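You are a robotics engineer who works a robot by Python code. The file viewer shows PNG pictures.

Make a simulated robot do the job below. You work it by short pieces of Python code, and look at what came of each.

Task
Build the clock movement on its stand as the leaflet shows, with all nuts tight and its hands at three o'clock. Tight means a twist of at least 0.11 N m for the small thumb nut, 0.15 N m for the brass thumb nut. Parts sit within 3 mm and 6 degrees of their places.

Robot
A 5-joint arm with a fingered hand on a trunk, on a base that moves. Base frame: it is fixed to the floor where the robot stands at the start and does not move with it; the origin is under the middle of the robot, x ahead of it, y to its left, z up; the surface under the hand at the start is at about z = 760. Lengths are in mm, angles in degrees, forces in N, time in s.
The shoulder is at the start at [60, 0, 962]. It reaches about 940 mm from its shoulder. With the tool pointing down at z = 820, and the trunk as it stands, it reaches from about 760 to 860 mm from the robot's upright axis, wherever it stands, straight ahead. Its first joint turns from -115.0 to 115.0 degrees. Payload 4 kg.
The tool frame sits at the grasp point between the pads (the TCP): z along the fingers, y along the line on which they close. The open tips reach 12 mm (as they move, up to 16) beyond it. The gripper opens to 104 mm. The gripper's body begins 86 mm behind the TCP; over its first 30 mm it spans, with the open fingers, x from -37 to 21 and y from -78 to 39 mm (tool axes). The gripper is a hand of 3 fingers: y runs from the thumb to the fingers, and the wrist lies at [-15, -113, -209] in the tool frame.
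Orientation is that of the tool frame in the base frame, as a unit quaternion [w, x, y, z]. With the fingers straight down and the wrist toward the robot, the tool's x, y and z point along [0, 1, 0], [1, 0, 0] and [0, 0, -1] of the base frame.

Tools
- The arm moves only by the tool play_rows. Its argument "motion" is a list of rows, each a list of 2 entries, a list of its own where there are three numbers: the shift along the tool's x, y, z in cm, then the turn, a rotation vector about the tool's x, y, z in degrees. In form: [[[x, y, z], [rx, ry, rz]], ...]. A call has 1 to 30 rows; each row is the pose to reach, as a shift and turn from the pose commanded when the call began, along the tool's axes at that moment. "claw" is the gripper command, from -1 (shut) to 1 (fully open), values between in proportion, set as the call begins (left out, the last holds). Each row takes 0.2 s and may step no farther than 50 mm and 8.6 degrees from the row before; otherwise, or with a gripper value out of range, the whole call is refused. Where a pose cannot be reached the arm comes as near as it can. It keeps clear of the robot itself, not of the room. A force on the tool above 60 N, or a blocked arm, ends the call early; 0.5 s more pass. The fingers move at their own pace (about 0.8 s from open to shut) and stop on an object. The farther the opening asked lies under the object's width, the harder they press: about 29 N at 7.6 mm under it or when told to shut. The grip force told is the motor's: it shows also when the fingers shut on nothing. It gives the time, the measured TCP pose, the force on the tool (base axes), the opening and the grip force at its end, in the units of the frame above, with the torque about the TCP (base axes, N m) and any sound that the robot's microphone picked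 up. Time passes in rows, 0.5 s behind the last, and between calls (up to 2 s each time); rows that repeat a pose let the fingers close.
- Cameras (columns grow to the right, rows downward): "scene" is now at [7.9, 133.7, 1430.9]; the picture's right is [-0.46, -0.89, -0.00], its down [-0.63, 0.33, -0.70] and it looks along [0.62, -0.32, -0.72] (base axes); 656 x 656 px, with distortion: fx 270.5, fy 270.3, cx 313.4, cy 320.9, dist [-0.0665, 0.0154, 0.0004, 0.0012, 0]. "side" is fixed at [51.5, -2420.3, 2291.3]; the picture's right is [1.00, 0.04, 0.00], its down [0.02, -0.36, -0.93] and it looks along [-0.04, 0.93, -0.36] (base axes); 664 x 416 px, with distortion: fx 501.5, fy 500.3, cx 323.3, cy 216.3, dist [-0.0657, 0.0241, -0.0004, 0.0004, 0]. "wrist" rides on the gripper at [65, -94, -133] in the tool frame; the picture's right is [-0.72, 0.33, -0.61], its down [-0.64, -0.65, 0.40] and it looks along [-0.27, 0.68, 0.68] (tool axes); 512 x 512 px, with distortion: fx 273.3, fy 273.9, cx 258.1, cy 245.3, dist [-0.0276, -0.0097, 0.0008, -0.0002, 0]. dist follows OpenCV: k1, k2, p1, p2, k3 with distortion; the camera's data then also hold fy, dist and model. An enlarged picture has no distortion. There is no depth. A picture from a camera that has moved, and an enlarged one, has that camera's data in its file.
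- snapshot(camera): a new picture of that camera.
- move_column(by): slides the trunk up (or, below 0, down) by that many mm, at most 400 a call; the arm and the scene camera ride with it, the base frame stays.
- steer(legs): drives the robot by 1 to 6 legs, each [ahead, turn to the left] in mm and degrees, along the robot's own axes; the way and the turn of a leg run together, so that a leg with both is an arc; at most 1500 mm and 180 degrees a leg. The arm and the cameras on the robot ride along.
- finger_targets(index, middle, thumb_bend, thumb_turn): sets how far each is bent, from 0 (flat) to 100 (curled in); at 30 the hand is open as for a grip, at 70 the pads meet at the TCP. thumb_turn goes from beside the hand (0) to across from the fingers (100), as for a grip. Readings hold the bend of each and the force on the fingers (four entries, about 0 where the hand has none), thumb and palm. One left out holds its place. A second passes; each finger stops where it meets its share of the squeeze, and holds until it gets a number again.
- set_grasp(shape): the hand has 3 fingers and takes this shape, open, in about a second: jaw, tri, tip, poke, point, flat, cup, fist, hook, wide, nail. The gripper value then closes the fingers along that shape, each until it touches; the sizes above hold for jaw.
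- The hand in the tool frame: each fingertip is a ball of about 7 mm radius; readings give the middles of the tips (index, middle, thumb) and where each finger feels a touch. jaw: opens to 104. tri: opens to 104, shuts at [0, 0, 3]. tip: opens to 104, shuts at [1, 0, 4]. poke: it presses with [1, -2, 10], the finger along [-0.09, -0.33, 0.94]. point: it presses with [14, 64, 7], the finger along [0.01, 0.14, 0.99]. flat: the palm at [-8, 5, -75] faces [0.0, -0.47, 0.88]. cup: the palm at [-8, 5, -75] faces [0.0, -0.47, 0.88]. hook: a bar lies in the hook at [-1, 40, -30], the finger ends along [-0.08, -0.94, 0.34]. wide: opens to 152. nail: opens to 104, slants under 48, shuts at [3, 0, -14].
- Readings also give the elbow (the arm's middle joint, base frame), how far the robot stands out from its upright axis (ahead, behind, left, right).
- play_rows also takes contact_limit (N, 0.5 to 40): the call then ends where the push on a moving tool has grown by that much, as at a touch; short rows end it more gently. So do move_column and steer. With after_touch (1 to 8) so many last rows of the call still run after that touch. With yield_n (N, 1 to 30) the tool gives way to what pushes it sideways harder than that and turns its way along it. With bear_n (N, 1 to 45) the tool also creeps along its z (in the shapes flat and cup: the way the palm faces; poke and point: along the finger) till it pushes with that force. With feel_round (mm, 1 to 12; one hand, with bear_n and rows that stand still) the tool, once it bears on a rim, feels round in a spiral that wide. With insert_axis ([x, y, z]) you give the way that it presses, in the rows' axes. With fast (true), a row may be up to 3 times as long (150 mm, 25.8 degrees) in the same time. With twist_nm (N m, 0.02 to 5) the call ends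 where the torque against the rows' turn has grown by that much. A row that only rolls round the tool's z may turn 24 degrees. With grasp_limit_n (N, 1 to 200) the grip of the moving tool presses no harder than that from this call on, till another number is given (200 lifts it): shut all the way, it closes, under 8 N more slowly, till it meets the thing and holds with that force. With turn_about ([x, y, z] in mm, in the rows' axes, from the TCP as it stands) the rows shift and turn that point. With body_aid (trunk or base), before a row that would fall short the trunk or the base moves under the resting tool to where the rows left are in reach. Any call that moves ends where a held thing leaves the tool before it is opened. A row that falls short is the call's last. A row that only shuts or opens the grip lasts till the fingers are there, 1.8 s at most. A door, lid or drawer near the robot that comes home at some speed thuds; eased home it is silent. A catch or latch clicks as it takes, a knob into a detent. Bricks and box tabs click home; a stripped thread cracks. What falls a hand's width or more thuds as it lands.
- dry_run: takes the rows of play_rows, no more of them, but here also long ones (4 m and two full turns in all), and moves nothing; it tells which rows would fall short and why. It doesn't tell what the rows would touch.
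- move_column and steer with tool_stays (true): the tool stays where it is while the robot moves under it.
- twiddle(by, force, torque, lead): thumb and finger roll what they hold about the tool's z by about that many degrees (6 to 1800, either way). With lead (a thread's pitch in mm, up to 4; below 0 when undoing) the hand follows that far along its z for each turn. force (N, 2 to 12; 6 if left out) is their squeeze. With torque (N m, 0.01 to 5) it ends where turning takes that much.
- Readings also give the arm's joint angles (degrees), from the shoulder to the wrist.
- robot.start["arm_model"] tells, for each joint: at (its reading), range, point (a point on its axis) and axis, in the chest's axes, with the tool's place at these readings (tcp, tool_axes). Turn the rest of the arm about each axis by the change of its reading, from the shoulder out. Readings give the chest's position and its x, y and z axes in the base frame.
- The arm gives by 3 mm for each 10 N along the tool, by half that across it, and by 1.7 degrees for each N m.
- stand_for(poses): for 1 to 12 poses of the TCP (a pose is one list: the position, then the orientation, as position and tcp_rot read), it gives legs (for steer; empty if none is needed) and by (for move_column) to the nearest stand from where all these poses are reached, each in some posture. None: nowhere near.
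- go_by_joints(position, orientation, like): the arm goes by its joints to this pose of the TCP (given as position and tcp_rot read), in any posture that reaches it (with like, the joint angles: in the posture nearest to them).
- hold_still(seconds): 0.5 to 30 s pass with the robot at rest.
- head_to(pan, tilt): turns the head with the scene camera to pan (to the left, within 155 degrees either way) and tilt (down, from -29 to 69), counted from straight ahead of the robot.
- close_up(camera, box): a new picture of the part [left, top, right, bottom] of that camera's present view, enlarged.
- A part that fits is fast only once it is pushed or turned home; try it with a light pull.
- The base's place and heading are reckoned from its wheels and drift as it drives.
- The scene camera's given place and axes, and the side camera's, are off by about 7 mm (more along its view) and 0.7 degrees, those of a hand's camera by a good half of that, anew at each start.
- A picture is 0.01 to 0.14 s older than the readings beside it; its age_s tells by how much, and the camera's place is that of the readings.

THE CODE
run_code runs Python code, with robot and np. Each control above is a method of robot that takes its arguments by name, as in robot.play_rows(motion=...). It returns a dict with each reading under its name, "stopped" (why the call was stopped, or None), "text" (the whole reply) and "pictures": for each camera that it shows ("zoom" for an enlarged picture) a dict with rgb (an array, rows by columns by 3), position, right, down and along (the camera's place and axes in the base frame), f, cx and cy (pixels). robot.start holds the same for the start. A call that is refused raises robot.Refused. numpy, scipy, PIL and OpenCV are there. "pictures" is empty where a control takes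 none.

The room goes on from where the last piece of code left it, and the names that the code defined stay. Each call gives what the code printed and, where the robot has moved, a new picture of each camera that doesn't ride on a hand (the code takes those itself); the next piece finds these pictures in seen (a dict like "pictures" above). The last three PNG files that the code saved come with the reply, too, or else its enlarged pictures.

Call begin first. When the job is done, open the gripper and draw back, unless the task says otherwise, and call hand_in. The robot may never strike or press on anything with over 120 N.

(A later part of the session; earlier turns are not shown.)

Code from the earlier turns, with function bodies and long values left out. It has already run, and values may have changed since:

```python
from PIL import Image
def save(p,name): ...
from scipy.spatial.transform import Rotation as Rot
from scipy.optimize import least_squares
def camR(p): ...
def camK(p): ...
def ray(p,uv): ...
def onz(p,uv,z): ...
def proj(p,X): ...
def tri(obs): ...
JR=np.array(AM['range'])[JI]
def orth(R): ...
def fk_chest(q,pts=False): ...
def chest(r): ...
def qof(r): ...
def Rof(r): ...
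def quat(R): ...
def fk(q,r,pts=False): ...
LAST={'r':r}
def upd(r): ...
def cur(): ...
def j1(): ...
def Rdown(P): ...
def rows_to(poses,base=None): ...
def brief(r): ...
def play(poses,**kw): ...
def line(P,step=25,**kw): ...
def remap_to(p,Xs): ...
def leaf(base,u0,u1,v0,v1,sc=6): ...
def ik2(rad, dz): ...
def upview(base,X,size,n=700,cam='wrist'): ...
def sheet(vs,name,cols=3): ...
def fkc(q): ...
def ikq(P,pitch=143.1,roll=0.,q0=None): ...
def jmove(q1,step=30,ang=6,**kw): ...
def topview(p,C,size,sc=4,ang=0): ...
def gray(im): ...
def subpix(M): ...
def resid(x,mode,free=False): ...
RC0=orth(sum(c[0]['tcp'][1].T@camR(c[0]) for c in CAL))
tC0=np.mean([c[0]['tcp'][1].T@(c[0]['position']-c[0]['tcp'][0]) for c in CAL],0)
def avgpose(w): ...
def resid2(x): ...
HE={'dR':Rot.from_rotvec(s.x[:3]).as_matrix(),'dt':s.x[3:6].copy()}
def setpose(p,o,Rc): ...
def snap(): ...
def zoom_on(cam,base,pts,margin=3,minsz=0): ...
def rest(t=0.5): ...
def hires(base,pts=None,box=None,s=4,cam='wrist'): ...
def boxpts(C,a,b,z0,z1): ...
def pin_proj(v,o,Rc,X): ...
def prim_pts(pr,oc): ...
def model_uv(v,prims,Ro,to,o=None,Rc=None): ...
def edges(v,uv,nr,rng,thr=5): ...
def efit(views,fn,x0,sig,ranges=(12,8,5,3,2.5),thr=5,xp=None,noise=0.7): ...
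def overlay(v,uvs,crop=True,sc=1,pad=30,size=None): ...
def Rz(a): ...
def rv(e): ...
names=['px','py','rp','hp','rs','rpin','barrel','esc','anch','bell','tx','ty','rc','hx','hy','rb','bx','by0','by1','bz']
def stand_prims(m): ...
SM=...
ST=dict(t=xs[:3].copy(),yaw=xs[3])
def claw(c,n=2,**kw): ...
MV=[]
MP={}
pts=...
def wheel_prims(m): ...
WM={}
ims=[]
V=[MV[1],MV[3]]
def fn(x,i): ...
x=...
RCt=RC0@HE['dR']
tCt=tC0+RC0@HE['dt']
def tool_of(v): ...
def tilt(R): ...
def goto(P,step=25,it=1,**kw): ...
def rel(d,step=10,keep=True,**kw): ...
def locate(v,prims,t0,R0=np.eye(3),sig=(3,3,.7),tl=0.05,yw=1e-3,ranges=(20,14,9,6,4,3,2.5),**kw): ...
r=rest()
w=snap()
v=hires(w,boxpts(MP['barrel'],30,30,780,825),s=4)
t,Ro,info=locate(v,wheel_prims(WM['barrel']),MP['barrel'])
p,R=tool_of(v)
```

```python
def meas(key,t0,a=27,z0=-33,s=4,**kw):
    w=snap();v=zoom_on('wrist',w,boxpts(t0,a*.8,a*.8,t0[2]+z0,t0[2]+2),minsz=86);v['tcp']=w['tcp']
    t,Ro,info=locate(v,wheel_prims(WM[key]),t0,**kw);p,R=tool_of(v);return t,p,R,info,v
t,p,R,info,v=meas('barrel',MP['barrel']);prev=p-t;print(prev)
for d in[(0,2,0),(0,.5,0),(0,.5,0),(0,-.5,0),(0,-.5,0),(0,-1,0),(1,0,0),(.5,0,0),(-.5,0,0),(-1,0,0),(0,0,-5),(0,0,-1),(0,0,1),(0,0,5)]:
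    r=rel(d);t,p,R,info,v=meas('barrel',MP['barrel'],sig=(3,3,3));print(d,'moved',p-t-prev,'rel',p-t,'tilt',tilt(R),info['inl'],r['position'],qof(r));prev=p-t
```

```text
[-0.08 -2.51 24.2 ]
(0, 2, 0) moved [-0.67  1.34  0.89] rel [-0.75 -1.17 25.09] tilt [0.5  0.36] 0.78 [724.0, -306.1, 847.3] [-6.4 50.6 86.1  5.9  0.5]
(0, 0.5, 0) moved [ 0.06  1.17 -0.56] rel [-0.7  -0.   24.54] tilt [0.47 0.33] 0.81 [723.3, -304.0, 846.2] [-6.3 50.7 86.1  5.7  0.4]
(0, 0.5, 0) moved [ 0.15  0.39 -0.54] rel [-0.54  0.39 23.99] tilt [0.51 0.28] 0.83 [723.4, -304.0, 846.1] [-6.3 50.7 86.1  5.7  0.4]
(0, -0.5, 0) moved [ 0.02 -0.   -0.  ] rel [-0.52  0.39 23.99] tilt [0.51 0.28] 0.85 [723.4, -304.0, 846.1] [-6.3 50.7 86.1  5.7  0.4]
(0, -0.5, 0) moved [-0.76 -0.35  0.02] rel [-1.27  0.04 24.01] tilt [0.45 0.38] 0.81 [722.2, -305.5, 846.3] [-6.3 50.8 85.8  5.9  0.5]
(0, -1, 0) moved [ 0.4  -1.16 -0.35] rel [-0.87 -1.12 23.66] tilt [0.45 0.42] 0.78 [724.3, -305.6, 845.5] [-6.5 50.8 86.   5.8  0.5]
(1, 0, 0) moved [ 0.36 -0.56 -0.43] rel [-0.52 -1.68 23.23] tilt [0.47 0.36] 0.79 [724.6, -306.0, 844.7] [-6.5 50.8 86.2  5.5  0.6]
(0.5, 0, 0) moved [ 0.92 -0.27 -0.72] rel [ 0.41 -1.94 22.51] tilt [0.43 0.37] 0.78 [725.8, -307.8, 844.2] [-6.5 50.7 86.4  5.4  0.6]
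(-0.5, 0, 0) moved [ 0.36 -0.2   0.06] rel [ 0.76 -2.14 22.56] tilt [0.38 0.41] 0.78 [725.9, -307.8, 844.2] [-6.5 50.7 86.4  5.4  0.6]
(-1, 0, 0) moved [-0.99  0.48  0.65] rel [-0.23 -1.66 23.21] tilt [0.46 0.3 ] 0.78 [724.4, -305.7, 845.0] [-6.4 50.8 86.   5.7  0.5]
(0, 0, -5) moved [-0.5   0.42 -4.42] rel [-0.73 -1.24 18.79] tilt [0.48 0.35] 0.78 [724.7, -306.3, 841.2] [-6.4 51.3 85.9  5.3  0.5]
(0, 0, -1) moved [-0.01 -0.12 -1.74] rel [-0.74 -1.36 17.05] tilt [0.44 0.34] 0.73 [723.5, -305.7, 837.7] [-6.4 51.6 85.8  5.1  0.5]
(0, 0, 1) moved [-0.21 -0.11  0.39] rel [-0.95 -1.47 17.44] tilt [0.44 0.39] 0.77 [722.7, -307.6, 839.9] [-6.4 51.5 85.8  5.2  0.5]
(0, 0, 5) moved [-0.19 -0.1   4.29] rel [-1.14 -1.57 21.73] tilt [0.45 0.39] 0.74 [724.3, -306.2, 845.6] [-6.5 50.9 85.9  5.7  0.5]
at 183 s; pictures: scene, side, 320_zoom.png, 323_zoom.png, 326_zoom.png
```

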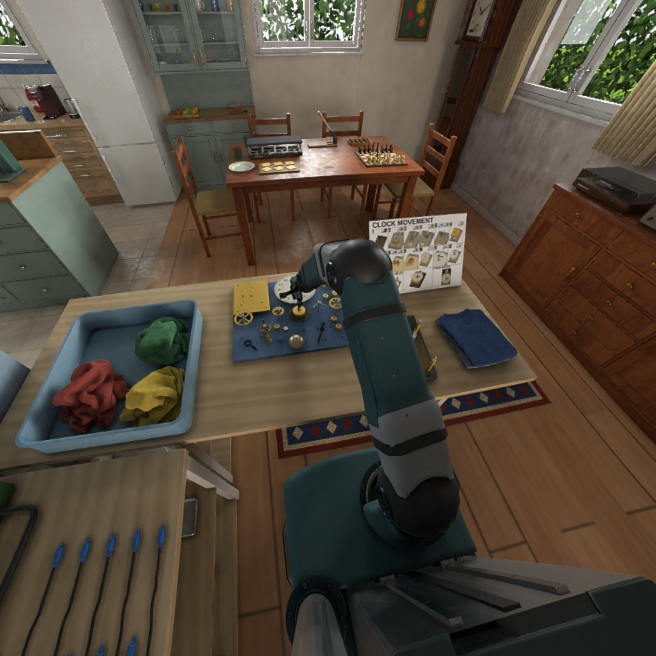

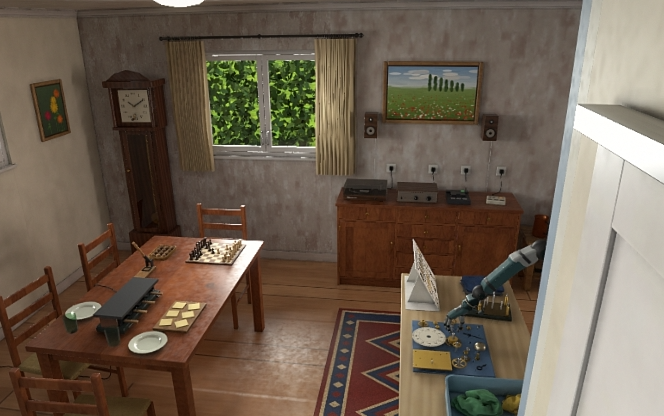

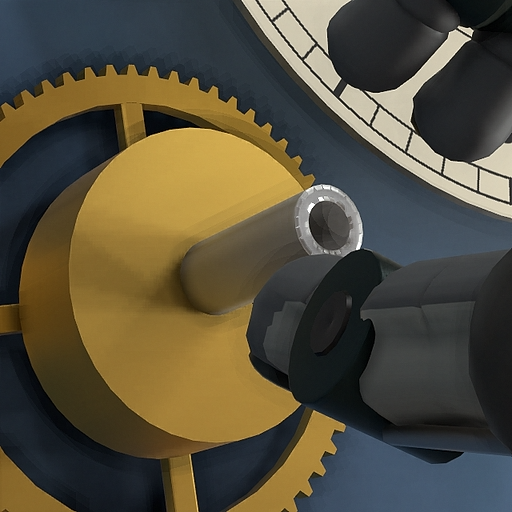

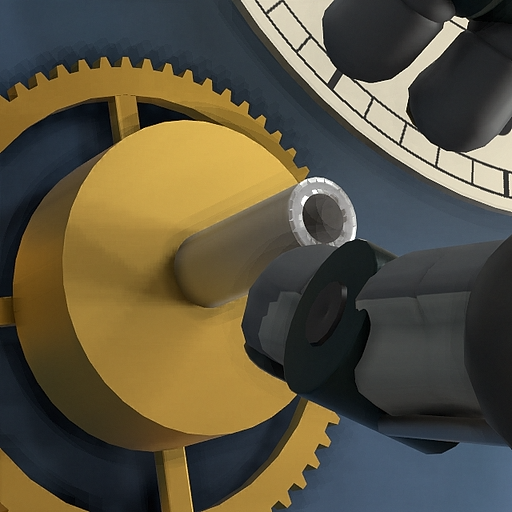

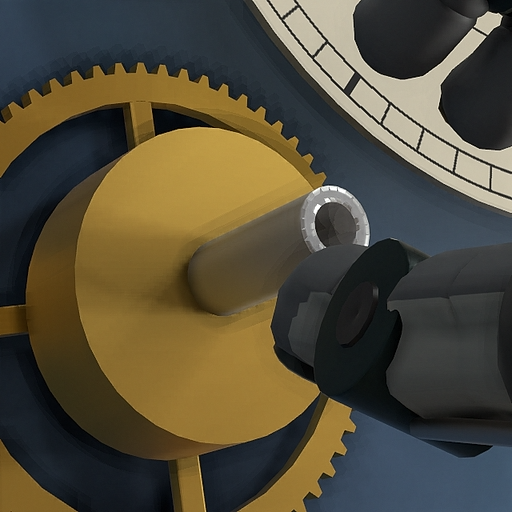

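```python
DOWN=np.array([0,0,-1.])
def ikz(P,axis_t=np.array([0,0,1.]),axis_w=DOWN,pt=np.zeros(3),q0=None,base=None):
    """joints that bring tool point pt to P with tool axis axis_t along axis_w"""
    q0=qof(LAST['r']) if q0 is None else q0
    F=mkfk(base)
    def f(q):
        p,R=F(q);return np.r_[p+R@pt-P,200*(R@axis_t-axis_w)]
    s=least_squares(f,q0,method='lm');q=s.x
    assert np.abs(s.fun).max()<0.3 and (q>JR[:,0]+.5).all() and (q<JR[:,1]-.5).all(),('IK',q,s.fun)
    return q
def mkfk(base=None):
    r=LAST['r'];p,R=cur() if base is None else base;pf,Rf=fk(qof(r),r);c,C=chest(r);dR=Rf.T@R;dp=p-pf
    def F(q):
        a,b=fk_chest(q);return C@a+c+dp,C@b@dR
    return F
def path(P,axis_t=None,axis_w=DOWN,pt=np.zeros(3),step=25,base=None,ang=6):
    p0,R0=cur() if base is None else base;F=mkfk(base)
    if axis_t is None: axis_t=np.array([0,0,1.])
    P0=p0+R0@pt;a0=R0@axis_t;P=np.array(P,float);n=max(1,int(np.ceil(np.linalg.norm(P-P0)/step)))
    while True:
        q=qof(LAST['r']);poses=[]
        for i in range(n):
            s=(i+1)/n;a=a0*(1-s)+axis_w*s;a/=np.linalg.norm(a);q=ikz(P0+(P-P0)*s,axis_t,a,pt,q,base);poses.append(F(q))
        pp=[(p0,R0)]+poses
        mx=max(np.degrees(Rot.from_matrix(a[1].T@b[1]).magnitude()) for a,b in zip(pp,pp[1:]));ms=max(np.linalg.norm(a[0]-b[0]) for a,b in zip(pp,pp[1:]))
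        if mx<ang and ms<45: return poses
        n=int(np.ceil(n*max(mx/ang,ms/45)*1.02+0.01))
def run(poses,base=None,**kw):
    b=cur() if base is None else base
    for i in range(0,len(poses),30):
        r=upd(robot.play_rows(motion=rows_to(poses[i:i+30],b),**kw));b=poses[min(i+29,len(poses)-1)]
        if r['stopped']: print('STOP:',r['stopped']);break
    return r
def line(P,step=25,axis_t=None,axis_w=DOWN,pt=np.zeros(3),base=None,**kw):
    return run(path(P,axis_t,axis_w,pt,step,base),base,**kw)
def relposes(d,step=10):
    p,R=cur();return path(p+np.array(d,float),np.array(R.T@DOWN),DOWN,step=step)
def rel(d,step=10,**kw): return run(relposes(d,step),**kw)
def servo(measf,pt,dz,tol=0.45,n=5,verbose=True):
    """bring tool point pt to dz above the measured place, tool upright"""
    for k in range(n):
        t,p,R,info,v=measf();e=t+[0,0,dz]-(p+R@pt)
        if verbose: print(' err',e,'tilt',tilt(R),info['inl'])
        if np.hypot(*e[:2])<tol and abs(e[2])<1.5 and np.abs(tilt(R)).max()<0.3: break
        if k<n-1: line(t+[0,0,dz],pt=pt,base=(p,R),step=10)
    return t,p,R,info,v
t,p,R,info,v=servo(lambda:meas('barrel',MP['barrel'],sig=(3,3,3)),np.array([0,1.8,3.5]),16)
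brief(LAST['r']);Image.fromarray(overlay(v,info['uv'],crop=False)).save('a.png')
```

```text
err [ 2.96  1.8  -2.25] tilt [0.45 0.39] 0.74
 err [ 0.53 -0.2  -2.52] tilt [-0.08 -0.21] 0.9
 err [-1.65 -0.3   0.16] tilt [-0.12 -0.15] 0.89
 err [-0.05  0.09  0.33] tilt [-0.05  0.37] 0.84
 err [ 0.95  0.74 -0.12] tilt [ 0.38 -0.07] 0.83
t 185.2 pos [725.2, -306.4, 841.5] F [-0.1, 0.4, 0.1] M [-0.04, 0.01, 0.0] w 25.3 gf 0.1 q [-6.4 51.  86.2  5.5 -0.2] stop None
at 185 s; pictures: scene, side, a.png
```

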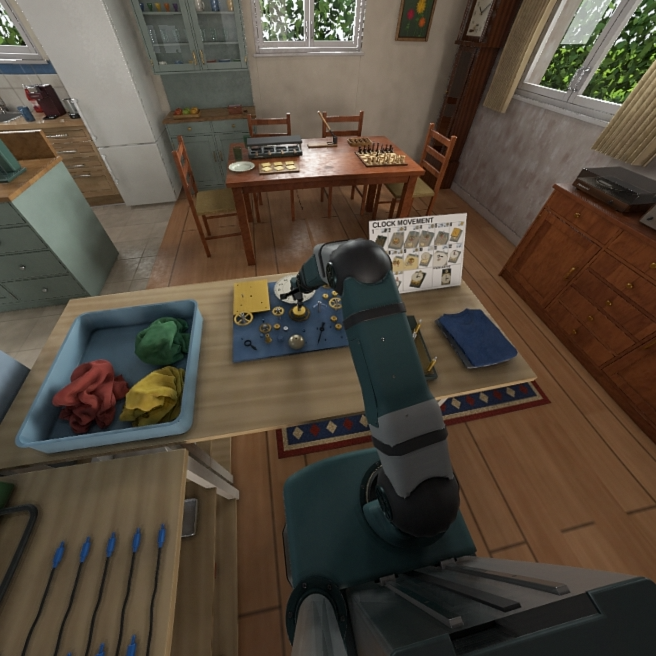

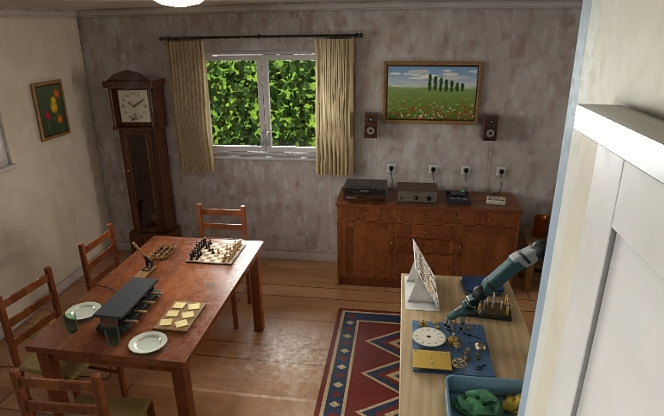

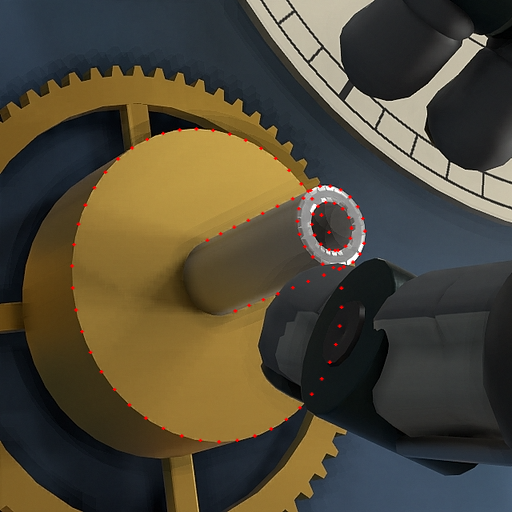

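```python
def servo(measf,pt,dz,tol=0.5,n=5,verbose=True,gain=0.85,tt=0.7,ztol=1.5):
    for k in range(n):
        t,p,R,info,v=measf();e=t+[0,0,dz]-(p+R@pt)
        if verbose: print(' err',e,'tilt',tilt(R),info['inl'])
        bad=np.abs(tilt(R)).max()>tt
        if np.hypot(*e[:2])<tol and abs(e[2])<ztol and not bad: break
        if k<n-1:
            if bad: line(t+[0,0,dz],pt=pt,base=(p,R),step=10)
            else: rel(e*(gain if np.linalg.norm(e)<4 else 1))
    return t,p,R,info,v
def fing(r): print('  w',r['grip_width'],'gf',r['grip_force'],'ff',r['finger forces'],'tips',r['fingertips'],'F',r['ft_force'],'M',r['moment'],[ (k,r[k]) for k in r if 'touch' in k or 'sound' in k])
r=rel([0.5,0.4,-28],step=7,contact_limit=4);brief(r)
t,p,R,info,v=meas('barrel',MP['barrel'],sig=(3,3,3));print(R.T@(t-p),info['inl']);i1=overlay(v,info['uv'],crop=False)
r=claw(-1,4,grasp_limit_n=10);fing(r);print(r['text'])
t,p,R,info,v=meas('barrel',MP['barrel'],sig=(3,3,3),tl=3);print(R.T@(t-p),t,info['inl']);i2=overlay(v,info['uv'],crop=False)
sheet([i1,i2],'a.png',2)
```

```text
t 186.8 pos [726.4, -304.6, 813.5] F [0.8, 0.1, 0.6] M [0.03, 0.01, 0.01] w 25.3 gf 0.0 q [-6.4 54.2 85.7  2.9 -0.2] stop None
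[-0.14  2.07 -8.35] 0.8
  w 2.0 gf 7.2 ff [1.4, 6.0, 0.0, 0.0, 5.8, 0.0] tips [[9.2, 2.5, 3.8], [-9.3, 9.4, 4.4], [2.2, -7.7, 2.9]] F [-0.5, 0.3, 0.0] M [0.01, 0.03, 0.0] [('touch', [[2.8, 3.1, 3.8], [-7.0, 5.0, 4.3], [-0.5, -4.0, 3.8]])]
clock: 188.8
position: [726.3, -304.6, 813.6]
tcp_rot: [0.001, 0.75, -0.661, -0.002]
ft_force: [-0.5, 0.3, 0.0]
mean force: [-0.43, -0.13, 0.1]
moment: [0.01, 0.03, 0.0]
grip_width: 2.0
grip_force: 7.2
shape: tri
bend: [71.0, 68.0, 68.0, 100.0]
finger forces: [1.4, 6.0, 0.0, 0.0, 5.8, 0.0]
fingertips: [[9.2, 2.5, 3.8], [-9.3, 9.4, 4.4], [2.2, -7.7, 2.9]]
touch: [[2.8, 3.1, 3.8], [-7.0, 5.0, 4.3], [-0.5, -4.0, 3.8]]
joint angles: [-6.4, 54.2, 0.0, 85.7, 0.0, 2.8, -0.2]
elbow: [1094.7, -246.5, 1268.7]
joints allow a turn about the tool's z of: [0.0, 0.0]
trunk travel left (down, up): [-614.0, 376.0]
robot x, y, heading: [1449.1, -206.4, -179.4]
stands out: [774.0, 286.0, 326.0, 326.0]
chest position: [1447.5, -207.7, 1101.6]
chest axes: [[-0.9999, -0.0114, -0.0001], [0.0114, -0.9999, -0.0001], [-0.0001, -0.0001, 1.0]]
head pan, tilt: [-10.0, 50.0]
[-2.45  0.79 -8.64] [ 725.81 -302.82  822.28] 0.58
at 189 s; pictures: scene, side, a.png
```

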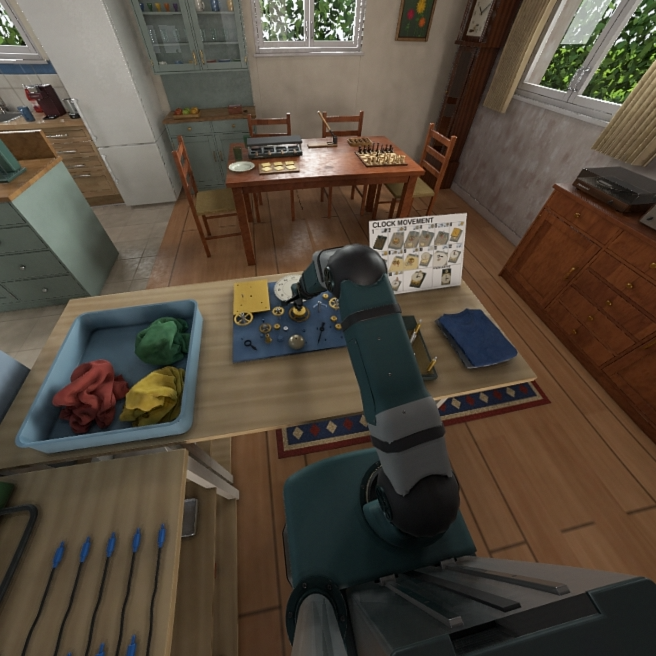

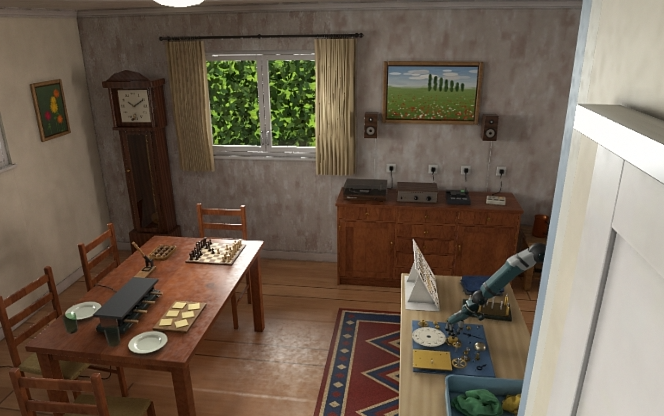

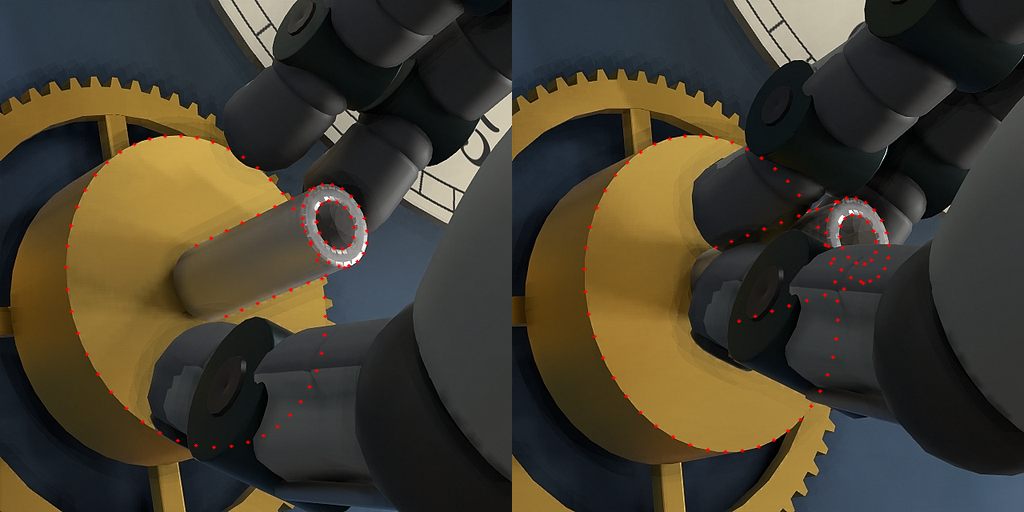

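```python
V=[MV[0],MV[1],MV[2]]
def fn(x,i):
    v=V[i];return model_uv(v,wheel_prims(WM['barrel'])+[('near',0,0,x[3],x[4],40,90),('near',0,0,x[5],WM['barrel'][3],20,60)],np.eye(3),x[:3],v['position']+x[6+3*i:9+3*i])
x,info=efit(V,fn,np.r_[MP['barrel'],-49,33,-46,np.zeros(9)],np.r_[1,1,1,3,2,3,np.full(9,.4)],ranges=(12,8,6,4,3,2.5));print(x[:6],info['inl'])
i1=overlay(V[0],fn(x,0)[0],size=512)
PR={k:wheel_prims(m) for k,m in WM.items()};PR['barrel']+=[('near',0,0,x[3],x[4],40,110)]
RAD={'barrel':(40,-52),'centre':(36,-27),'third':(29,-20),'escape':(23,-13),'minw':(23,-18),'cannon':(14,-30)}
def meas(key,t0,R0=np.eye(3),w=None,**kw):
    a,z0=RAD[key];w=snap() if w is None else w
    P=[t0+R0@[a*np.cos(b),a*np.sin(b),z0] for b in np.arange(0,6.28,.4)]+[t0+[i,j,2] for i in(-8,8) for j in(-8,8)]
    v=zoom_on('wrist',w,P,margin=6,minsz=86);v['tcp']=w['tcp']
    t,Ro,info=locate(v,PR[key],t0,R0,**kw);p,R=tool_of(v);info['Ro']=Ro;return t,p,R,info,v
t,p,R,info,v=meas('barrel',t,sig=(3,3,3),tl=3);print(t,R.T@(t-p),tilt(info['Ro']),info['inl'],info['sd'])
HOLD=dict(t=R.T@(t-p),R=R.T@info['Ro'])
r=rel([0,0,25],step=5);fing(r)
def inhand(key,w=None,**kw):
    w=snap() if w is None else w;p,R=tool_of(w)
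    t,p,R,info,v=meas(key,p+R@HOLD['t'],R@HOLD['R'],w=w,**{**dict(sig=(2,2,2),tl=3),**kw})
    HOLD.update(t=R.T@(t-p),R=R.T@info['Ro']);print('in hand',HOLD['t'],'part tilt',tilt(info['Ro']),'tool tilt',tilt(R),info['inl'],info['med'])
    return t,p,R,info,v
t,p,R,info,v=inhand('barrel');sheet([i1,overlay(v,info['uv'],crop=False)],'a.png',2)
```

```text
[ 725.09 -304.95  822.14  -47.94   33.72  -47.92] 0.9
[ 725.91 -302.89  822.42] [-2.37  0.7  -8.78] [1.14 2.99] 0.69 [0.09 0.05 0.1  0.07 0.1  0.  ]
  w 1.8 gf 10.1 ff [2.0, 8.7, 0.0, 0.0, 8.2, 0.1] tips [[8.1, 2.2, 3.1], [-8.7, 9.5, 4.6], [0.2, -7.4, 1.8]] F [-0.2, 0.0, -1.9] M [0.04, -0.01, 0.02] [('touch', [[3.0, 1.9, 3.5], [-7.0, 6.3, 4.6], [-2.0, -4.3, 3.5]])]
in hand [-2.82  1.88 -8.4 ] part tilt [-2.89  3.25] tool tilt [ 0.31 -0.17] 0.69 0.2
at 190 s; pictures: scene, side, a.png
```

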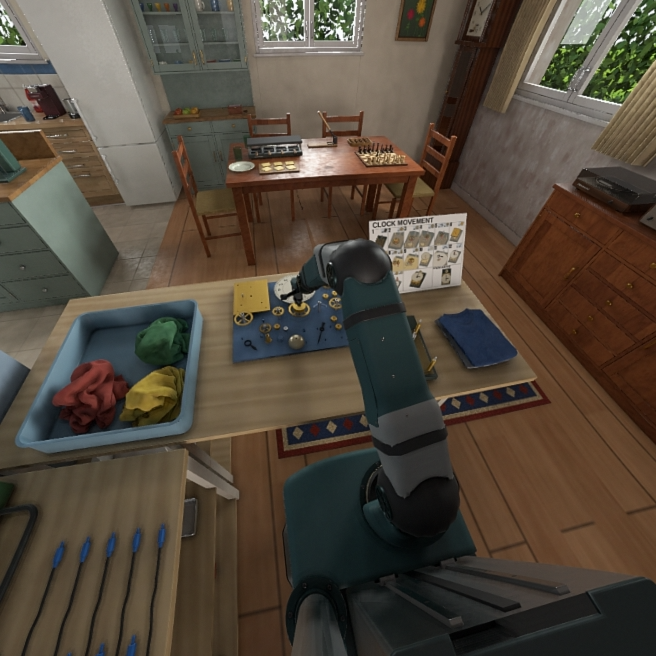

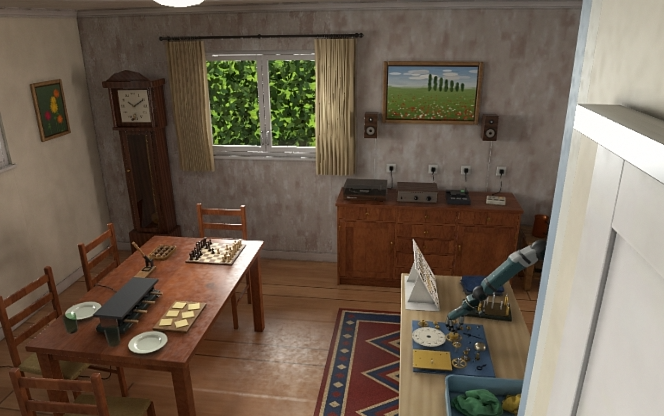

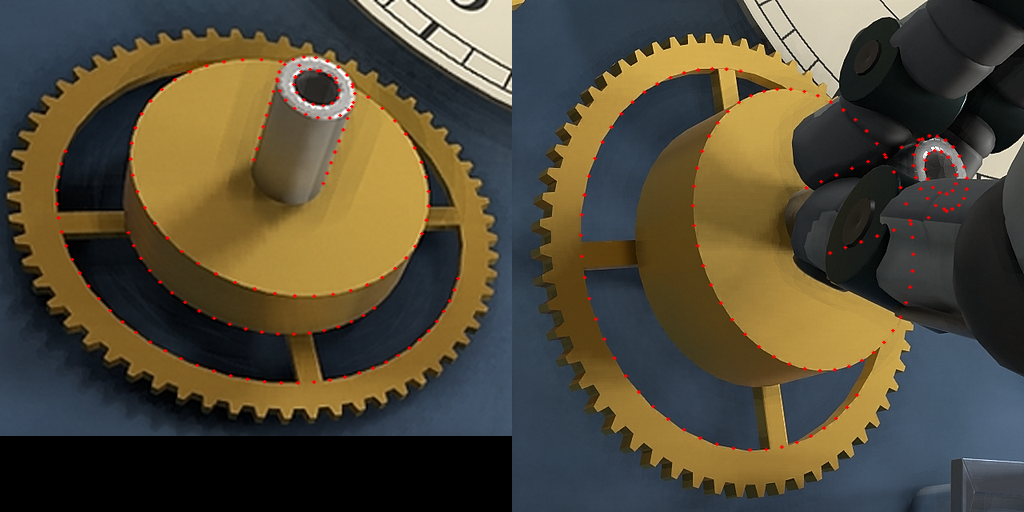

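```python
def tool_ray_x(v,uv,x):
    p,R=tool_of(v);o,d=ray(v,uv);o=R.T@(o-p);d=R.T@d;return o+d*(x-o[0])/d[0]
for x in(15,18):
    print(x,[tool_ray_x(MV[0],uv,x) for uv in[(869,826),(945,748)]],'thumb',tool_ray_x(MV[0],(817,1072),x-8))
def S2W(x,y,z): return ST['t']+Rz(ST['yaw'])@np.array([x,y,z],float)
def hold_axis(): return -HOLD['R'][:,2]
def hold_pt(L): return HOLD['t']-HOLD['R'][:,2]*L
p,R=cur();r=line([p[0],p[1],915],axis_t=hold_axis(),pt=hold_pt(55),step=15)
tgt=S2W(0,SM['barrel']-8,55)
r=line([tgt[0],tgt[1],915],axis_t=hold_axis(),pt=hold_pt(55),step=15);brief(r);fing(r)
w=snap();t,p,R,info,v=inhand('barrel',w);sheet([w,overlay(v,info['uv'],crop=False)],'a.png',2)
```

```text
15 [array([15.  , 31.88, -3.61]), array([ 15.  ,  46.09, -23.4 ])] thumb [  7.   -28.91 -10.84]
18 [array([ 18.  ,  24.67, -10.69]), array([ 18.  ,  38.07, -29.36])] thumb [ 10.   -32.16 -16.63]
t 199.1 pos [1020.3, 26.5, 960.3] F [0.3, -0.6, -0.5] M [0.01, 0.01, 0.01] w 0.8 gf 10.1 q [ 34.6   7.2 137.7  -4.6  -5.9] stop None
  w 0.8 gf 10.1 ff [1.8, 10.5, 0.1, 0.1, 9.4, 0.0] tips [[8.6, 2.6, 3.4], [-7.7, 10.0, 4.0], [1.4, -9.1, 1.8]] F [0.3, -0.6, -0.5] M [0.01, 0.01, 0.01] [('touch', [[3.9, 1.9, 3.3], [-6.3, 5.9, 4.3], [-1.9, -4.0, 2.4]])]
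in hand [-2.94  1.64 -8.08] part tilt [0.18 0.08] tool tilt [ 0.33 -4.53] 0.67 0.21
at 199 s; pictures: scene, side, a.png
```

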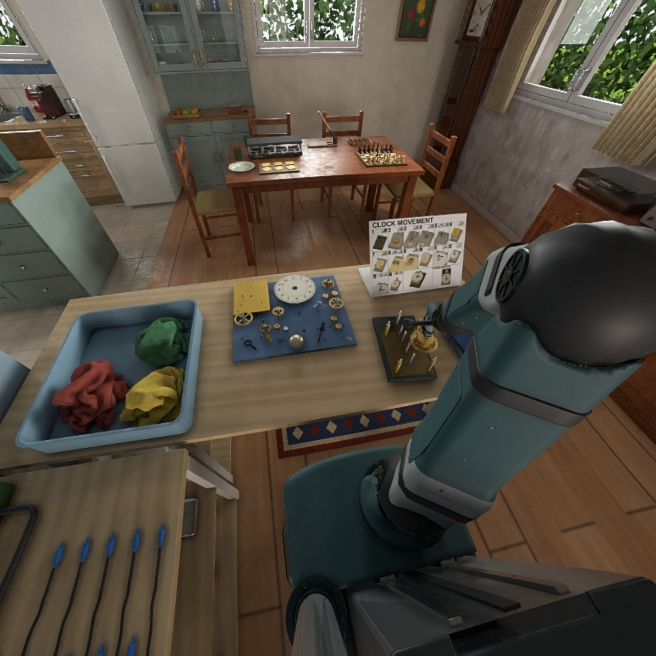

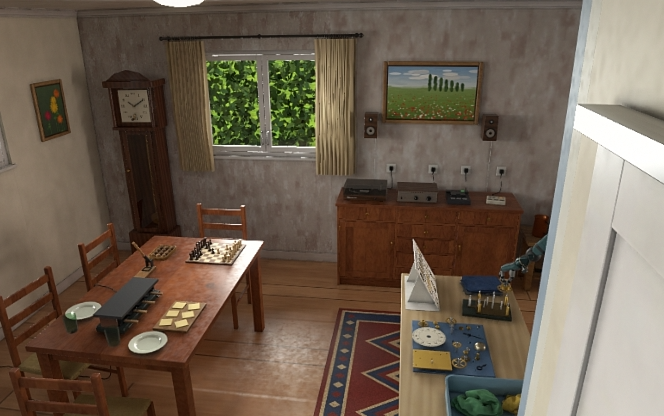

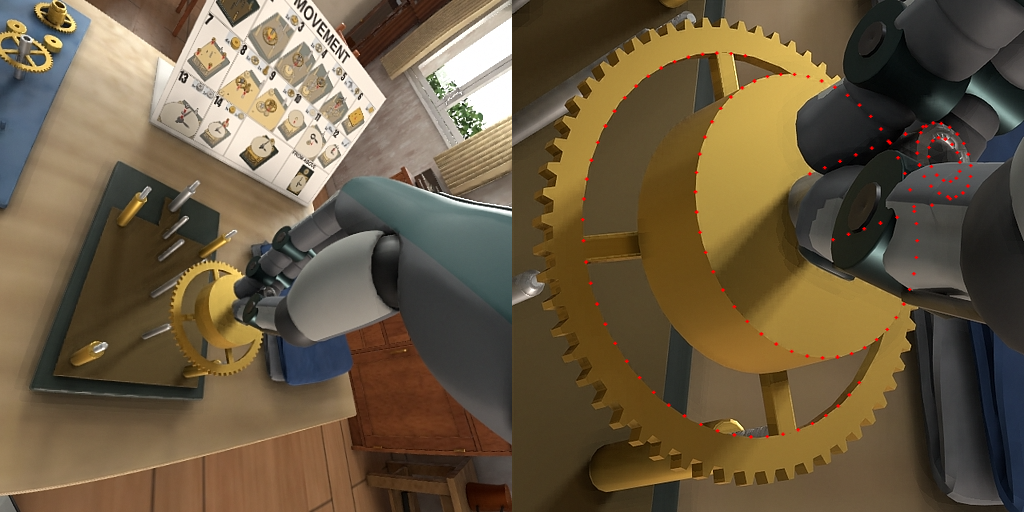

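```python
SPR={'p':stand_prims([SM[n] for n in names])}
def locstand(w,sig=(1.5,1.5,1.5),yw=0.15,ranges=(8,6,4,3,2),update=True,s=2):
    P=[S2W(a,b,z) for a in(-70,70) for b in(-90,130) for z in(0,60)]
    uv=np.clip(proj(w,P),0,511);lo=uv.min(0);hi=uv.max(0);hi[0]=min(hi[0],lo[0]+250)
    v=hires(w,box=[*lo,*hi],s=s)
    t,Ro,info=locate(v,SPR['p'],ST['t'],Rz(ST['yaw']),sig=sig,tl=0.06,yw=yw,ranges=ranges)
    return t,Ro,info,v
def relstand(key,L,xy,show=None):
    """bottom of the held part in the stand's frame, less the target"""
    w=snap();t,p,R,info,v=inhand(key,w);ts,Rs,i2,v2=locstand(w)
    b=Rs.T@(p+R@hold_pt(L)-ts);e=b-[xy[0],xy[1],0]
    print('  bottom rel. target',e,'stand off',ts-ST['t'],i2['inl'],i2['med'])
    if show: sheet([overlay(v2,i2['uv'],size=700),overlay(v,info['uv'],crop=False,size=700)],show,2)
    return e,Rs,info['Ro']
e,Rs,Ro=relstand('barrel',55,(0,SM['barrel']))
r=rel(Rs@(np.array([0,-7,64])-e),step=8,contact_limit=4);brief(r)
e,Rs,Ro=relstand('barrel',55,(0,SM['barrel']),'a.png')
```

```text
in hand [-2.92  1.69 -8.04] part tilt [0.14 0.09] tool tilt [ 0.33 -4.53] 0.69 0.22
  bottom rel. target [  2.55  -7.34 128.23] stand off [-0.04  0.32 -0.65] 0.81 0.2
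t 202.2 pos [1017.4, 24.1, 897.9] F [0.7, 0.8, -1.7] M [0.01, 0.0, -0.04] w 0.8 gf 9.9 q [ 34.1  17.8 138.6 -16.   -5.8] stop None
in hand [-2.95  1.56 -8.1 ] part tilt [0.5  0.32] tool tilt [ 0.43 -4.38] 0.66 0.17
  bottom rel. target [-0.24 -4.83 66.46] stand off [-0.48 -0.19 -0.66] 0.78 0.22
at 202 s; pictures: scene, side, a.png
```

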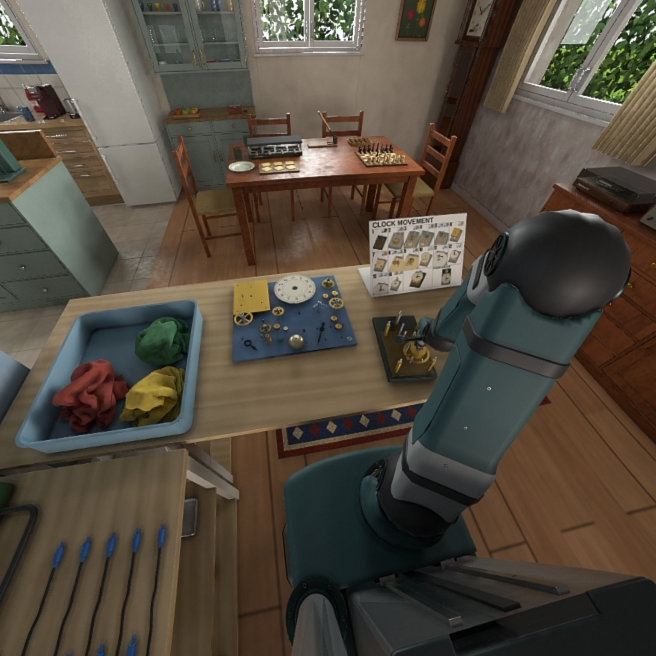

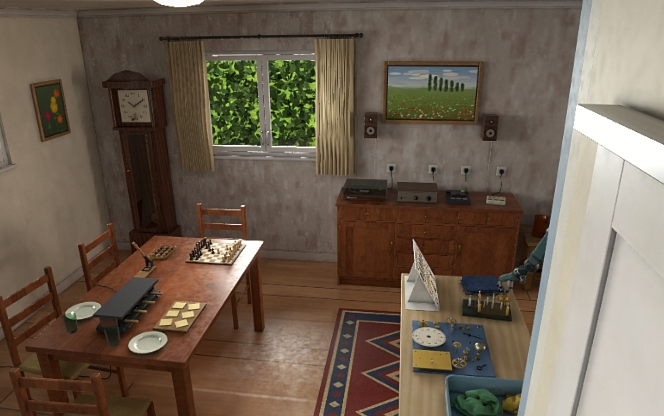

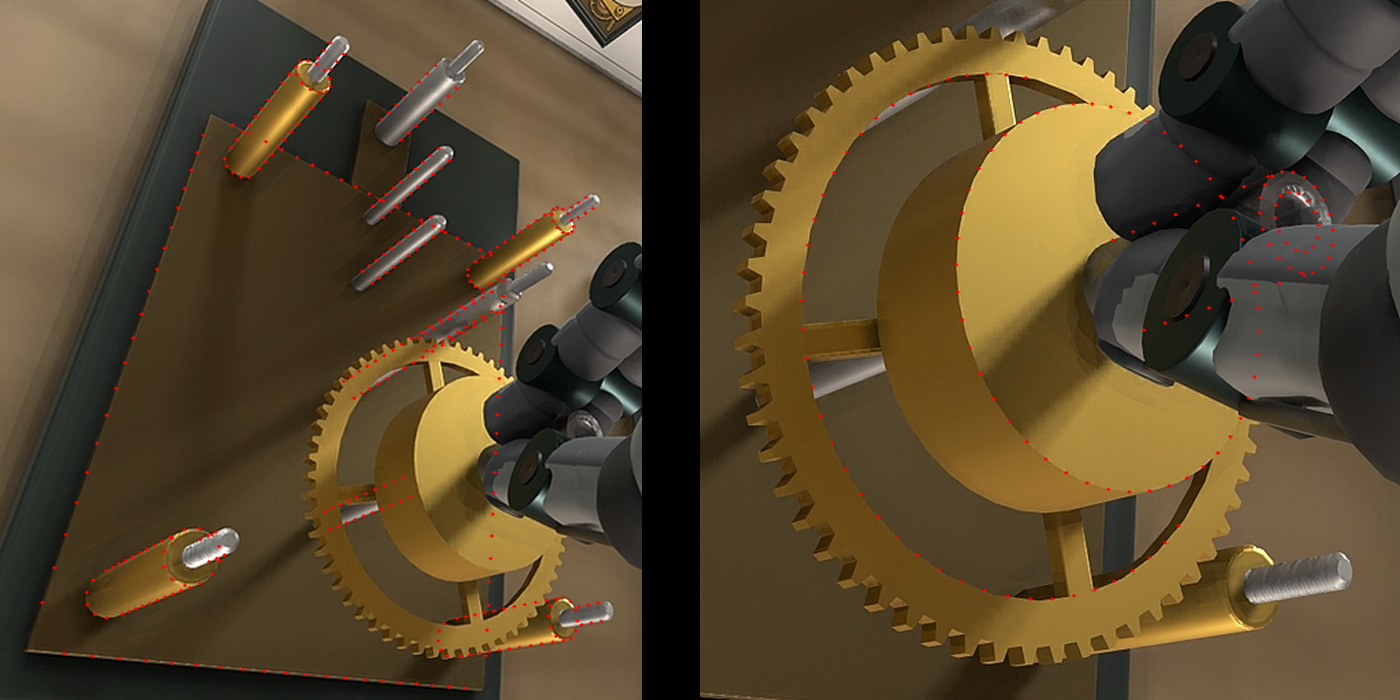

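```python
def align(key,L,xy,z,tol=0.45,n=6,gain=0.85,show=None):
    for k in range(n):
        e,Rs,Ro=relstand(key,L,xy,show);d=np.array([0,0,z])-e
        if np.hypot(*d[:2])<tol and abs(d[2])<1.6: break
        if k<n-1:
            if abs(d[2])<1.0: d[2]=0
            r=rel(Rs@d*(gain if np.linalg.norm(d)<3 else 1),contact_limit=4)
    return e,Rs,Ro
e,Rs,Ro=align('barrel',55,(0,SM['barrel']),58)
r=rel([0,0,-12],step=2,contact_limit=3);brief(r)
e,Rs,Ro=relstand('barrel',55,(0,SM['barrel']),'a.png')
```

```text
in hand [-2.98  1.59 -8.06] part tilt [0.46 0.34] tool tilt [ 0.43 -4.38] 0.67 0.21
  bottom rel. target [-0.23 -4.86 66.4 ] stand off [-0.48 -0.19 -0.64] 0.78 0.22
in hand [-3.07  2.12 -8.2 ] part tilt [-0.63  1.07] tool tilt [ 0.42 -4.25] 0.66 0.21
  bottom rel. target [-0.25 -1.85 57.01] stand off [-0.28 -0.4  -0.79] 0.77 0.23
in hand [-3.05  2.12 -8.21] part tilt [-0.78  0.87] tool tilt [ 0.42 -4.4 ] 0.67 0.18
  bottom rel. target [ 0.1   0.28 57.21] stand off [-0.96  0.45 -0.81] 0.76 0.21
t 205.4 pos [1011.0, 23.7, 875.5] F [0.5, 0.0, -1.2] M [0.01, -0.02, -0.01] w 1.5 gf 10.1 q [ 33.7  22.2 137.6 -19.4  -5.7] stop None
in hand [-2.88  2.21 -8.22] part tilt [-1.57  0.42] tool tilt [ 0.41 -4.33] 0.7 0.21
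  bottom rel. target [-0.71 -0.12 45.56] stand off [-0.73  0.47 -1.78] 0.79 0.21
at 205 s; pictures: scene, side, a.png
```

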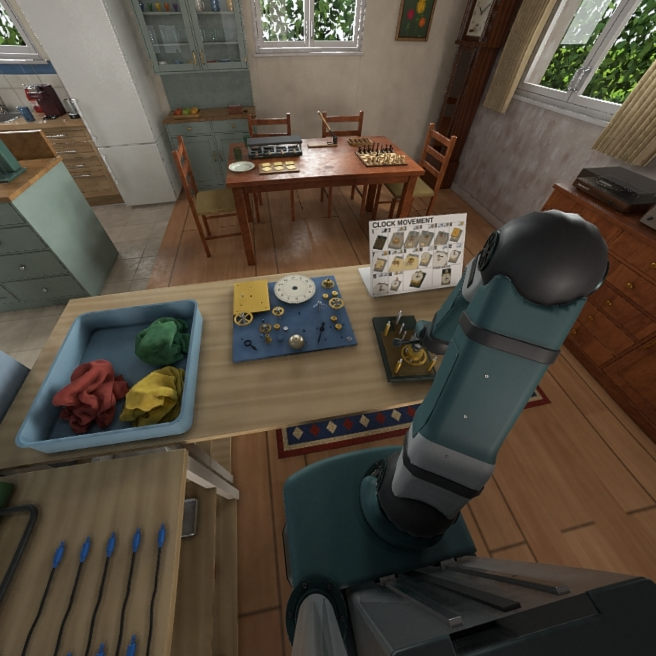

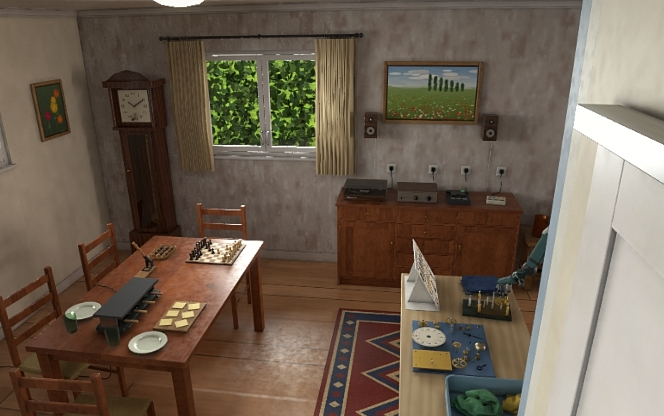

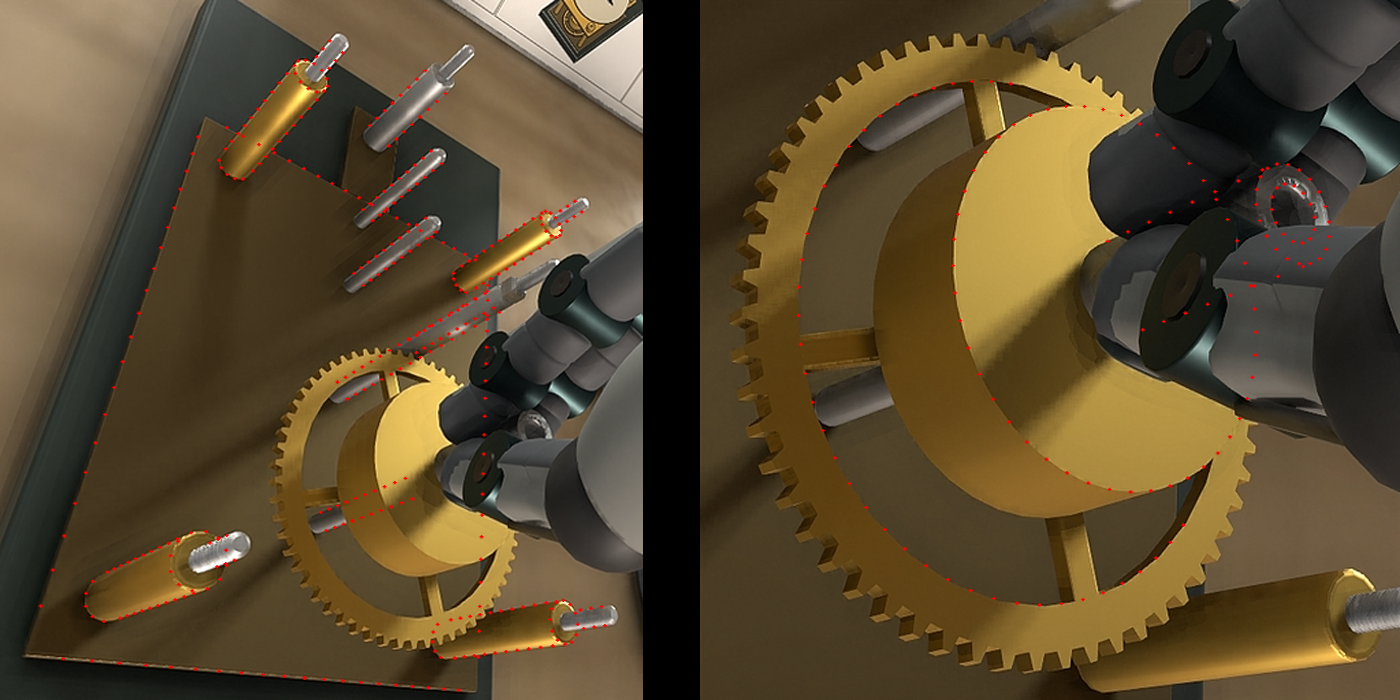

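```python
r=rel([0.8,0,-20],step=3,contact_limit=4);brief(r);fing(r)
e,Rs,Ro=relstand('barrel',55,(0,SM['barrel']))
p,R=cur();print('centre pin top in tool',R.T@(S2W(0,0,109)-p))
if not r['stopped']:
    r=rel([0,0,-(e[2]+1)],step=3,contact_limit=4);brief(r);fing(r)
e,Rs,Ro=relstand('barrel',55,(0,SM['barrel']),'a.png')
p,R=cur();print('centre pin top in tool',R.T@(S2W(0,0,109)-p))
```

```text
t 207.2 pos [1013.4, 24.1, 855.9] F [0.0, -0.4, -1.2] M [-0.02, 0.01, 0.0] w 1.5 gf 10.4 q [ 33.8  25.9 137.4 -22.9  -5.8] stop None
  w 1.5 gf 10.4 ff [1.6, 10.7, 0.0, 0.0, 9.8, 0.0] tips [[8.6, 2.6, 3.4], [-7.7, 10.0, 4.0], [0.4, -8.4, 2.1]] F [0.0, -0.4, -1.2] M [-0.02, 0.01, 0.0] [('touch', [[2.4, 2.7, 2.8], [-6.2, 5.5, 4.0], [-1.5, -3.7, 3.2]])]
in hand [-2.98  1.96 -8.21] part tilt [-0.44  0.4 ] tool tilt [ 0.36 -4.37] 0.67 0.19
  bottom rel. target [-0.62 -0.8  25.32] stand off [-0.36  0.86 -1.18] 0.75 0.21
centre pin top in tool [ 13.63  45.52 -37.68]
t 209.3 pos [1012.8, 24.4, 832.3] F [0.6, -0.6, -1.3] M [0.01, 0.02, -0.02] w 1.6 gf 9.9 q [ 33.8  30.7 136.5 -26.8  -5.8] stop None
  w 1.6 gf 9.9 ff [1.6, 10.1, 0.1, 0.1, 10.1, 0.0] tips [[8.6, 2.6, 3.4], [-7.7, 10.0, 4.0], [-0.3, -9.1, 2.1]] F [0.6, -0.6, -1.3] M [0.01, 0.02, -0.02] [('touch', [[3.2, 1.8, 3.2], [-5.5, 6.5, 3.9], [-2.7, -3.5, 2.9]])]
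in hand [-3.03  1.99 -8.22] part tilt [-0.77  0.66] tool tilt [ 0.31 -4.33] 0.67 0.18
  bottom rel. target [-0.82 -0.61  1.05] stand off [-0.44  0.83 -2.23] 0.8 0.25
centre pin top in tool [ 12.1   45.82 -61.23]
at 209 s; pictures: scene, side, a.png
```

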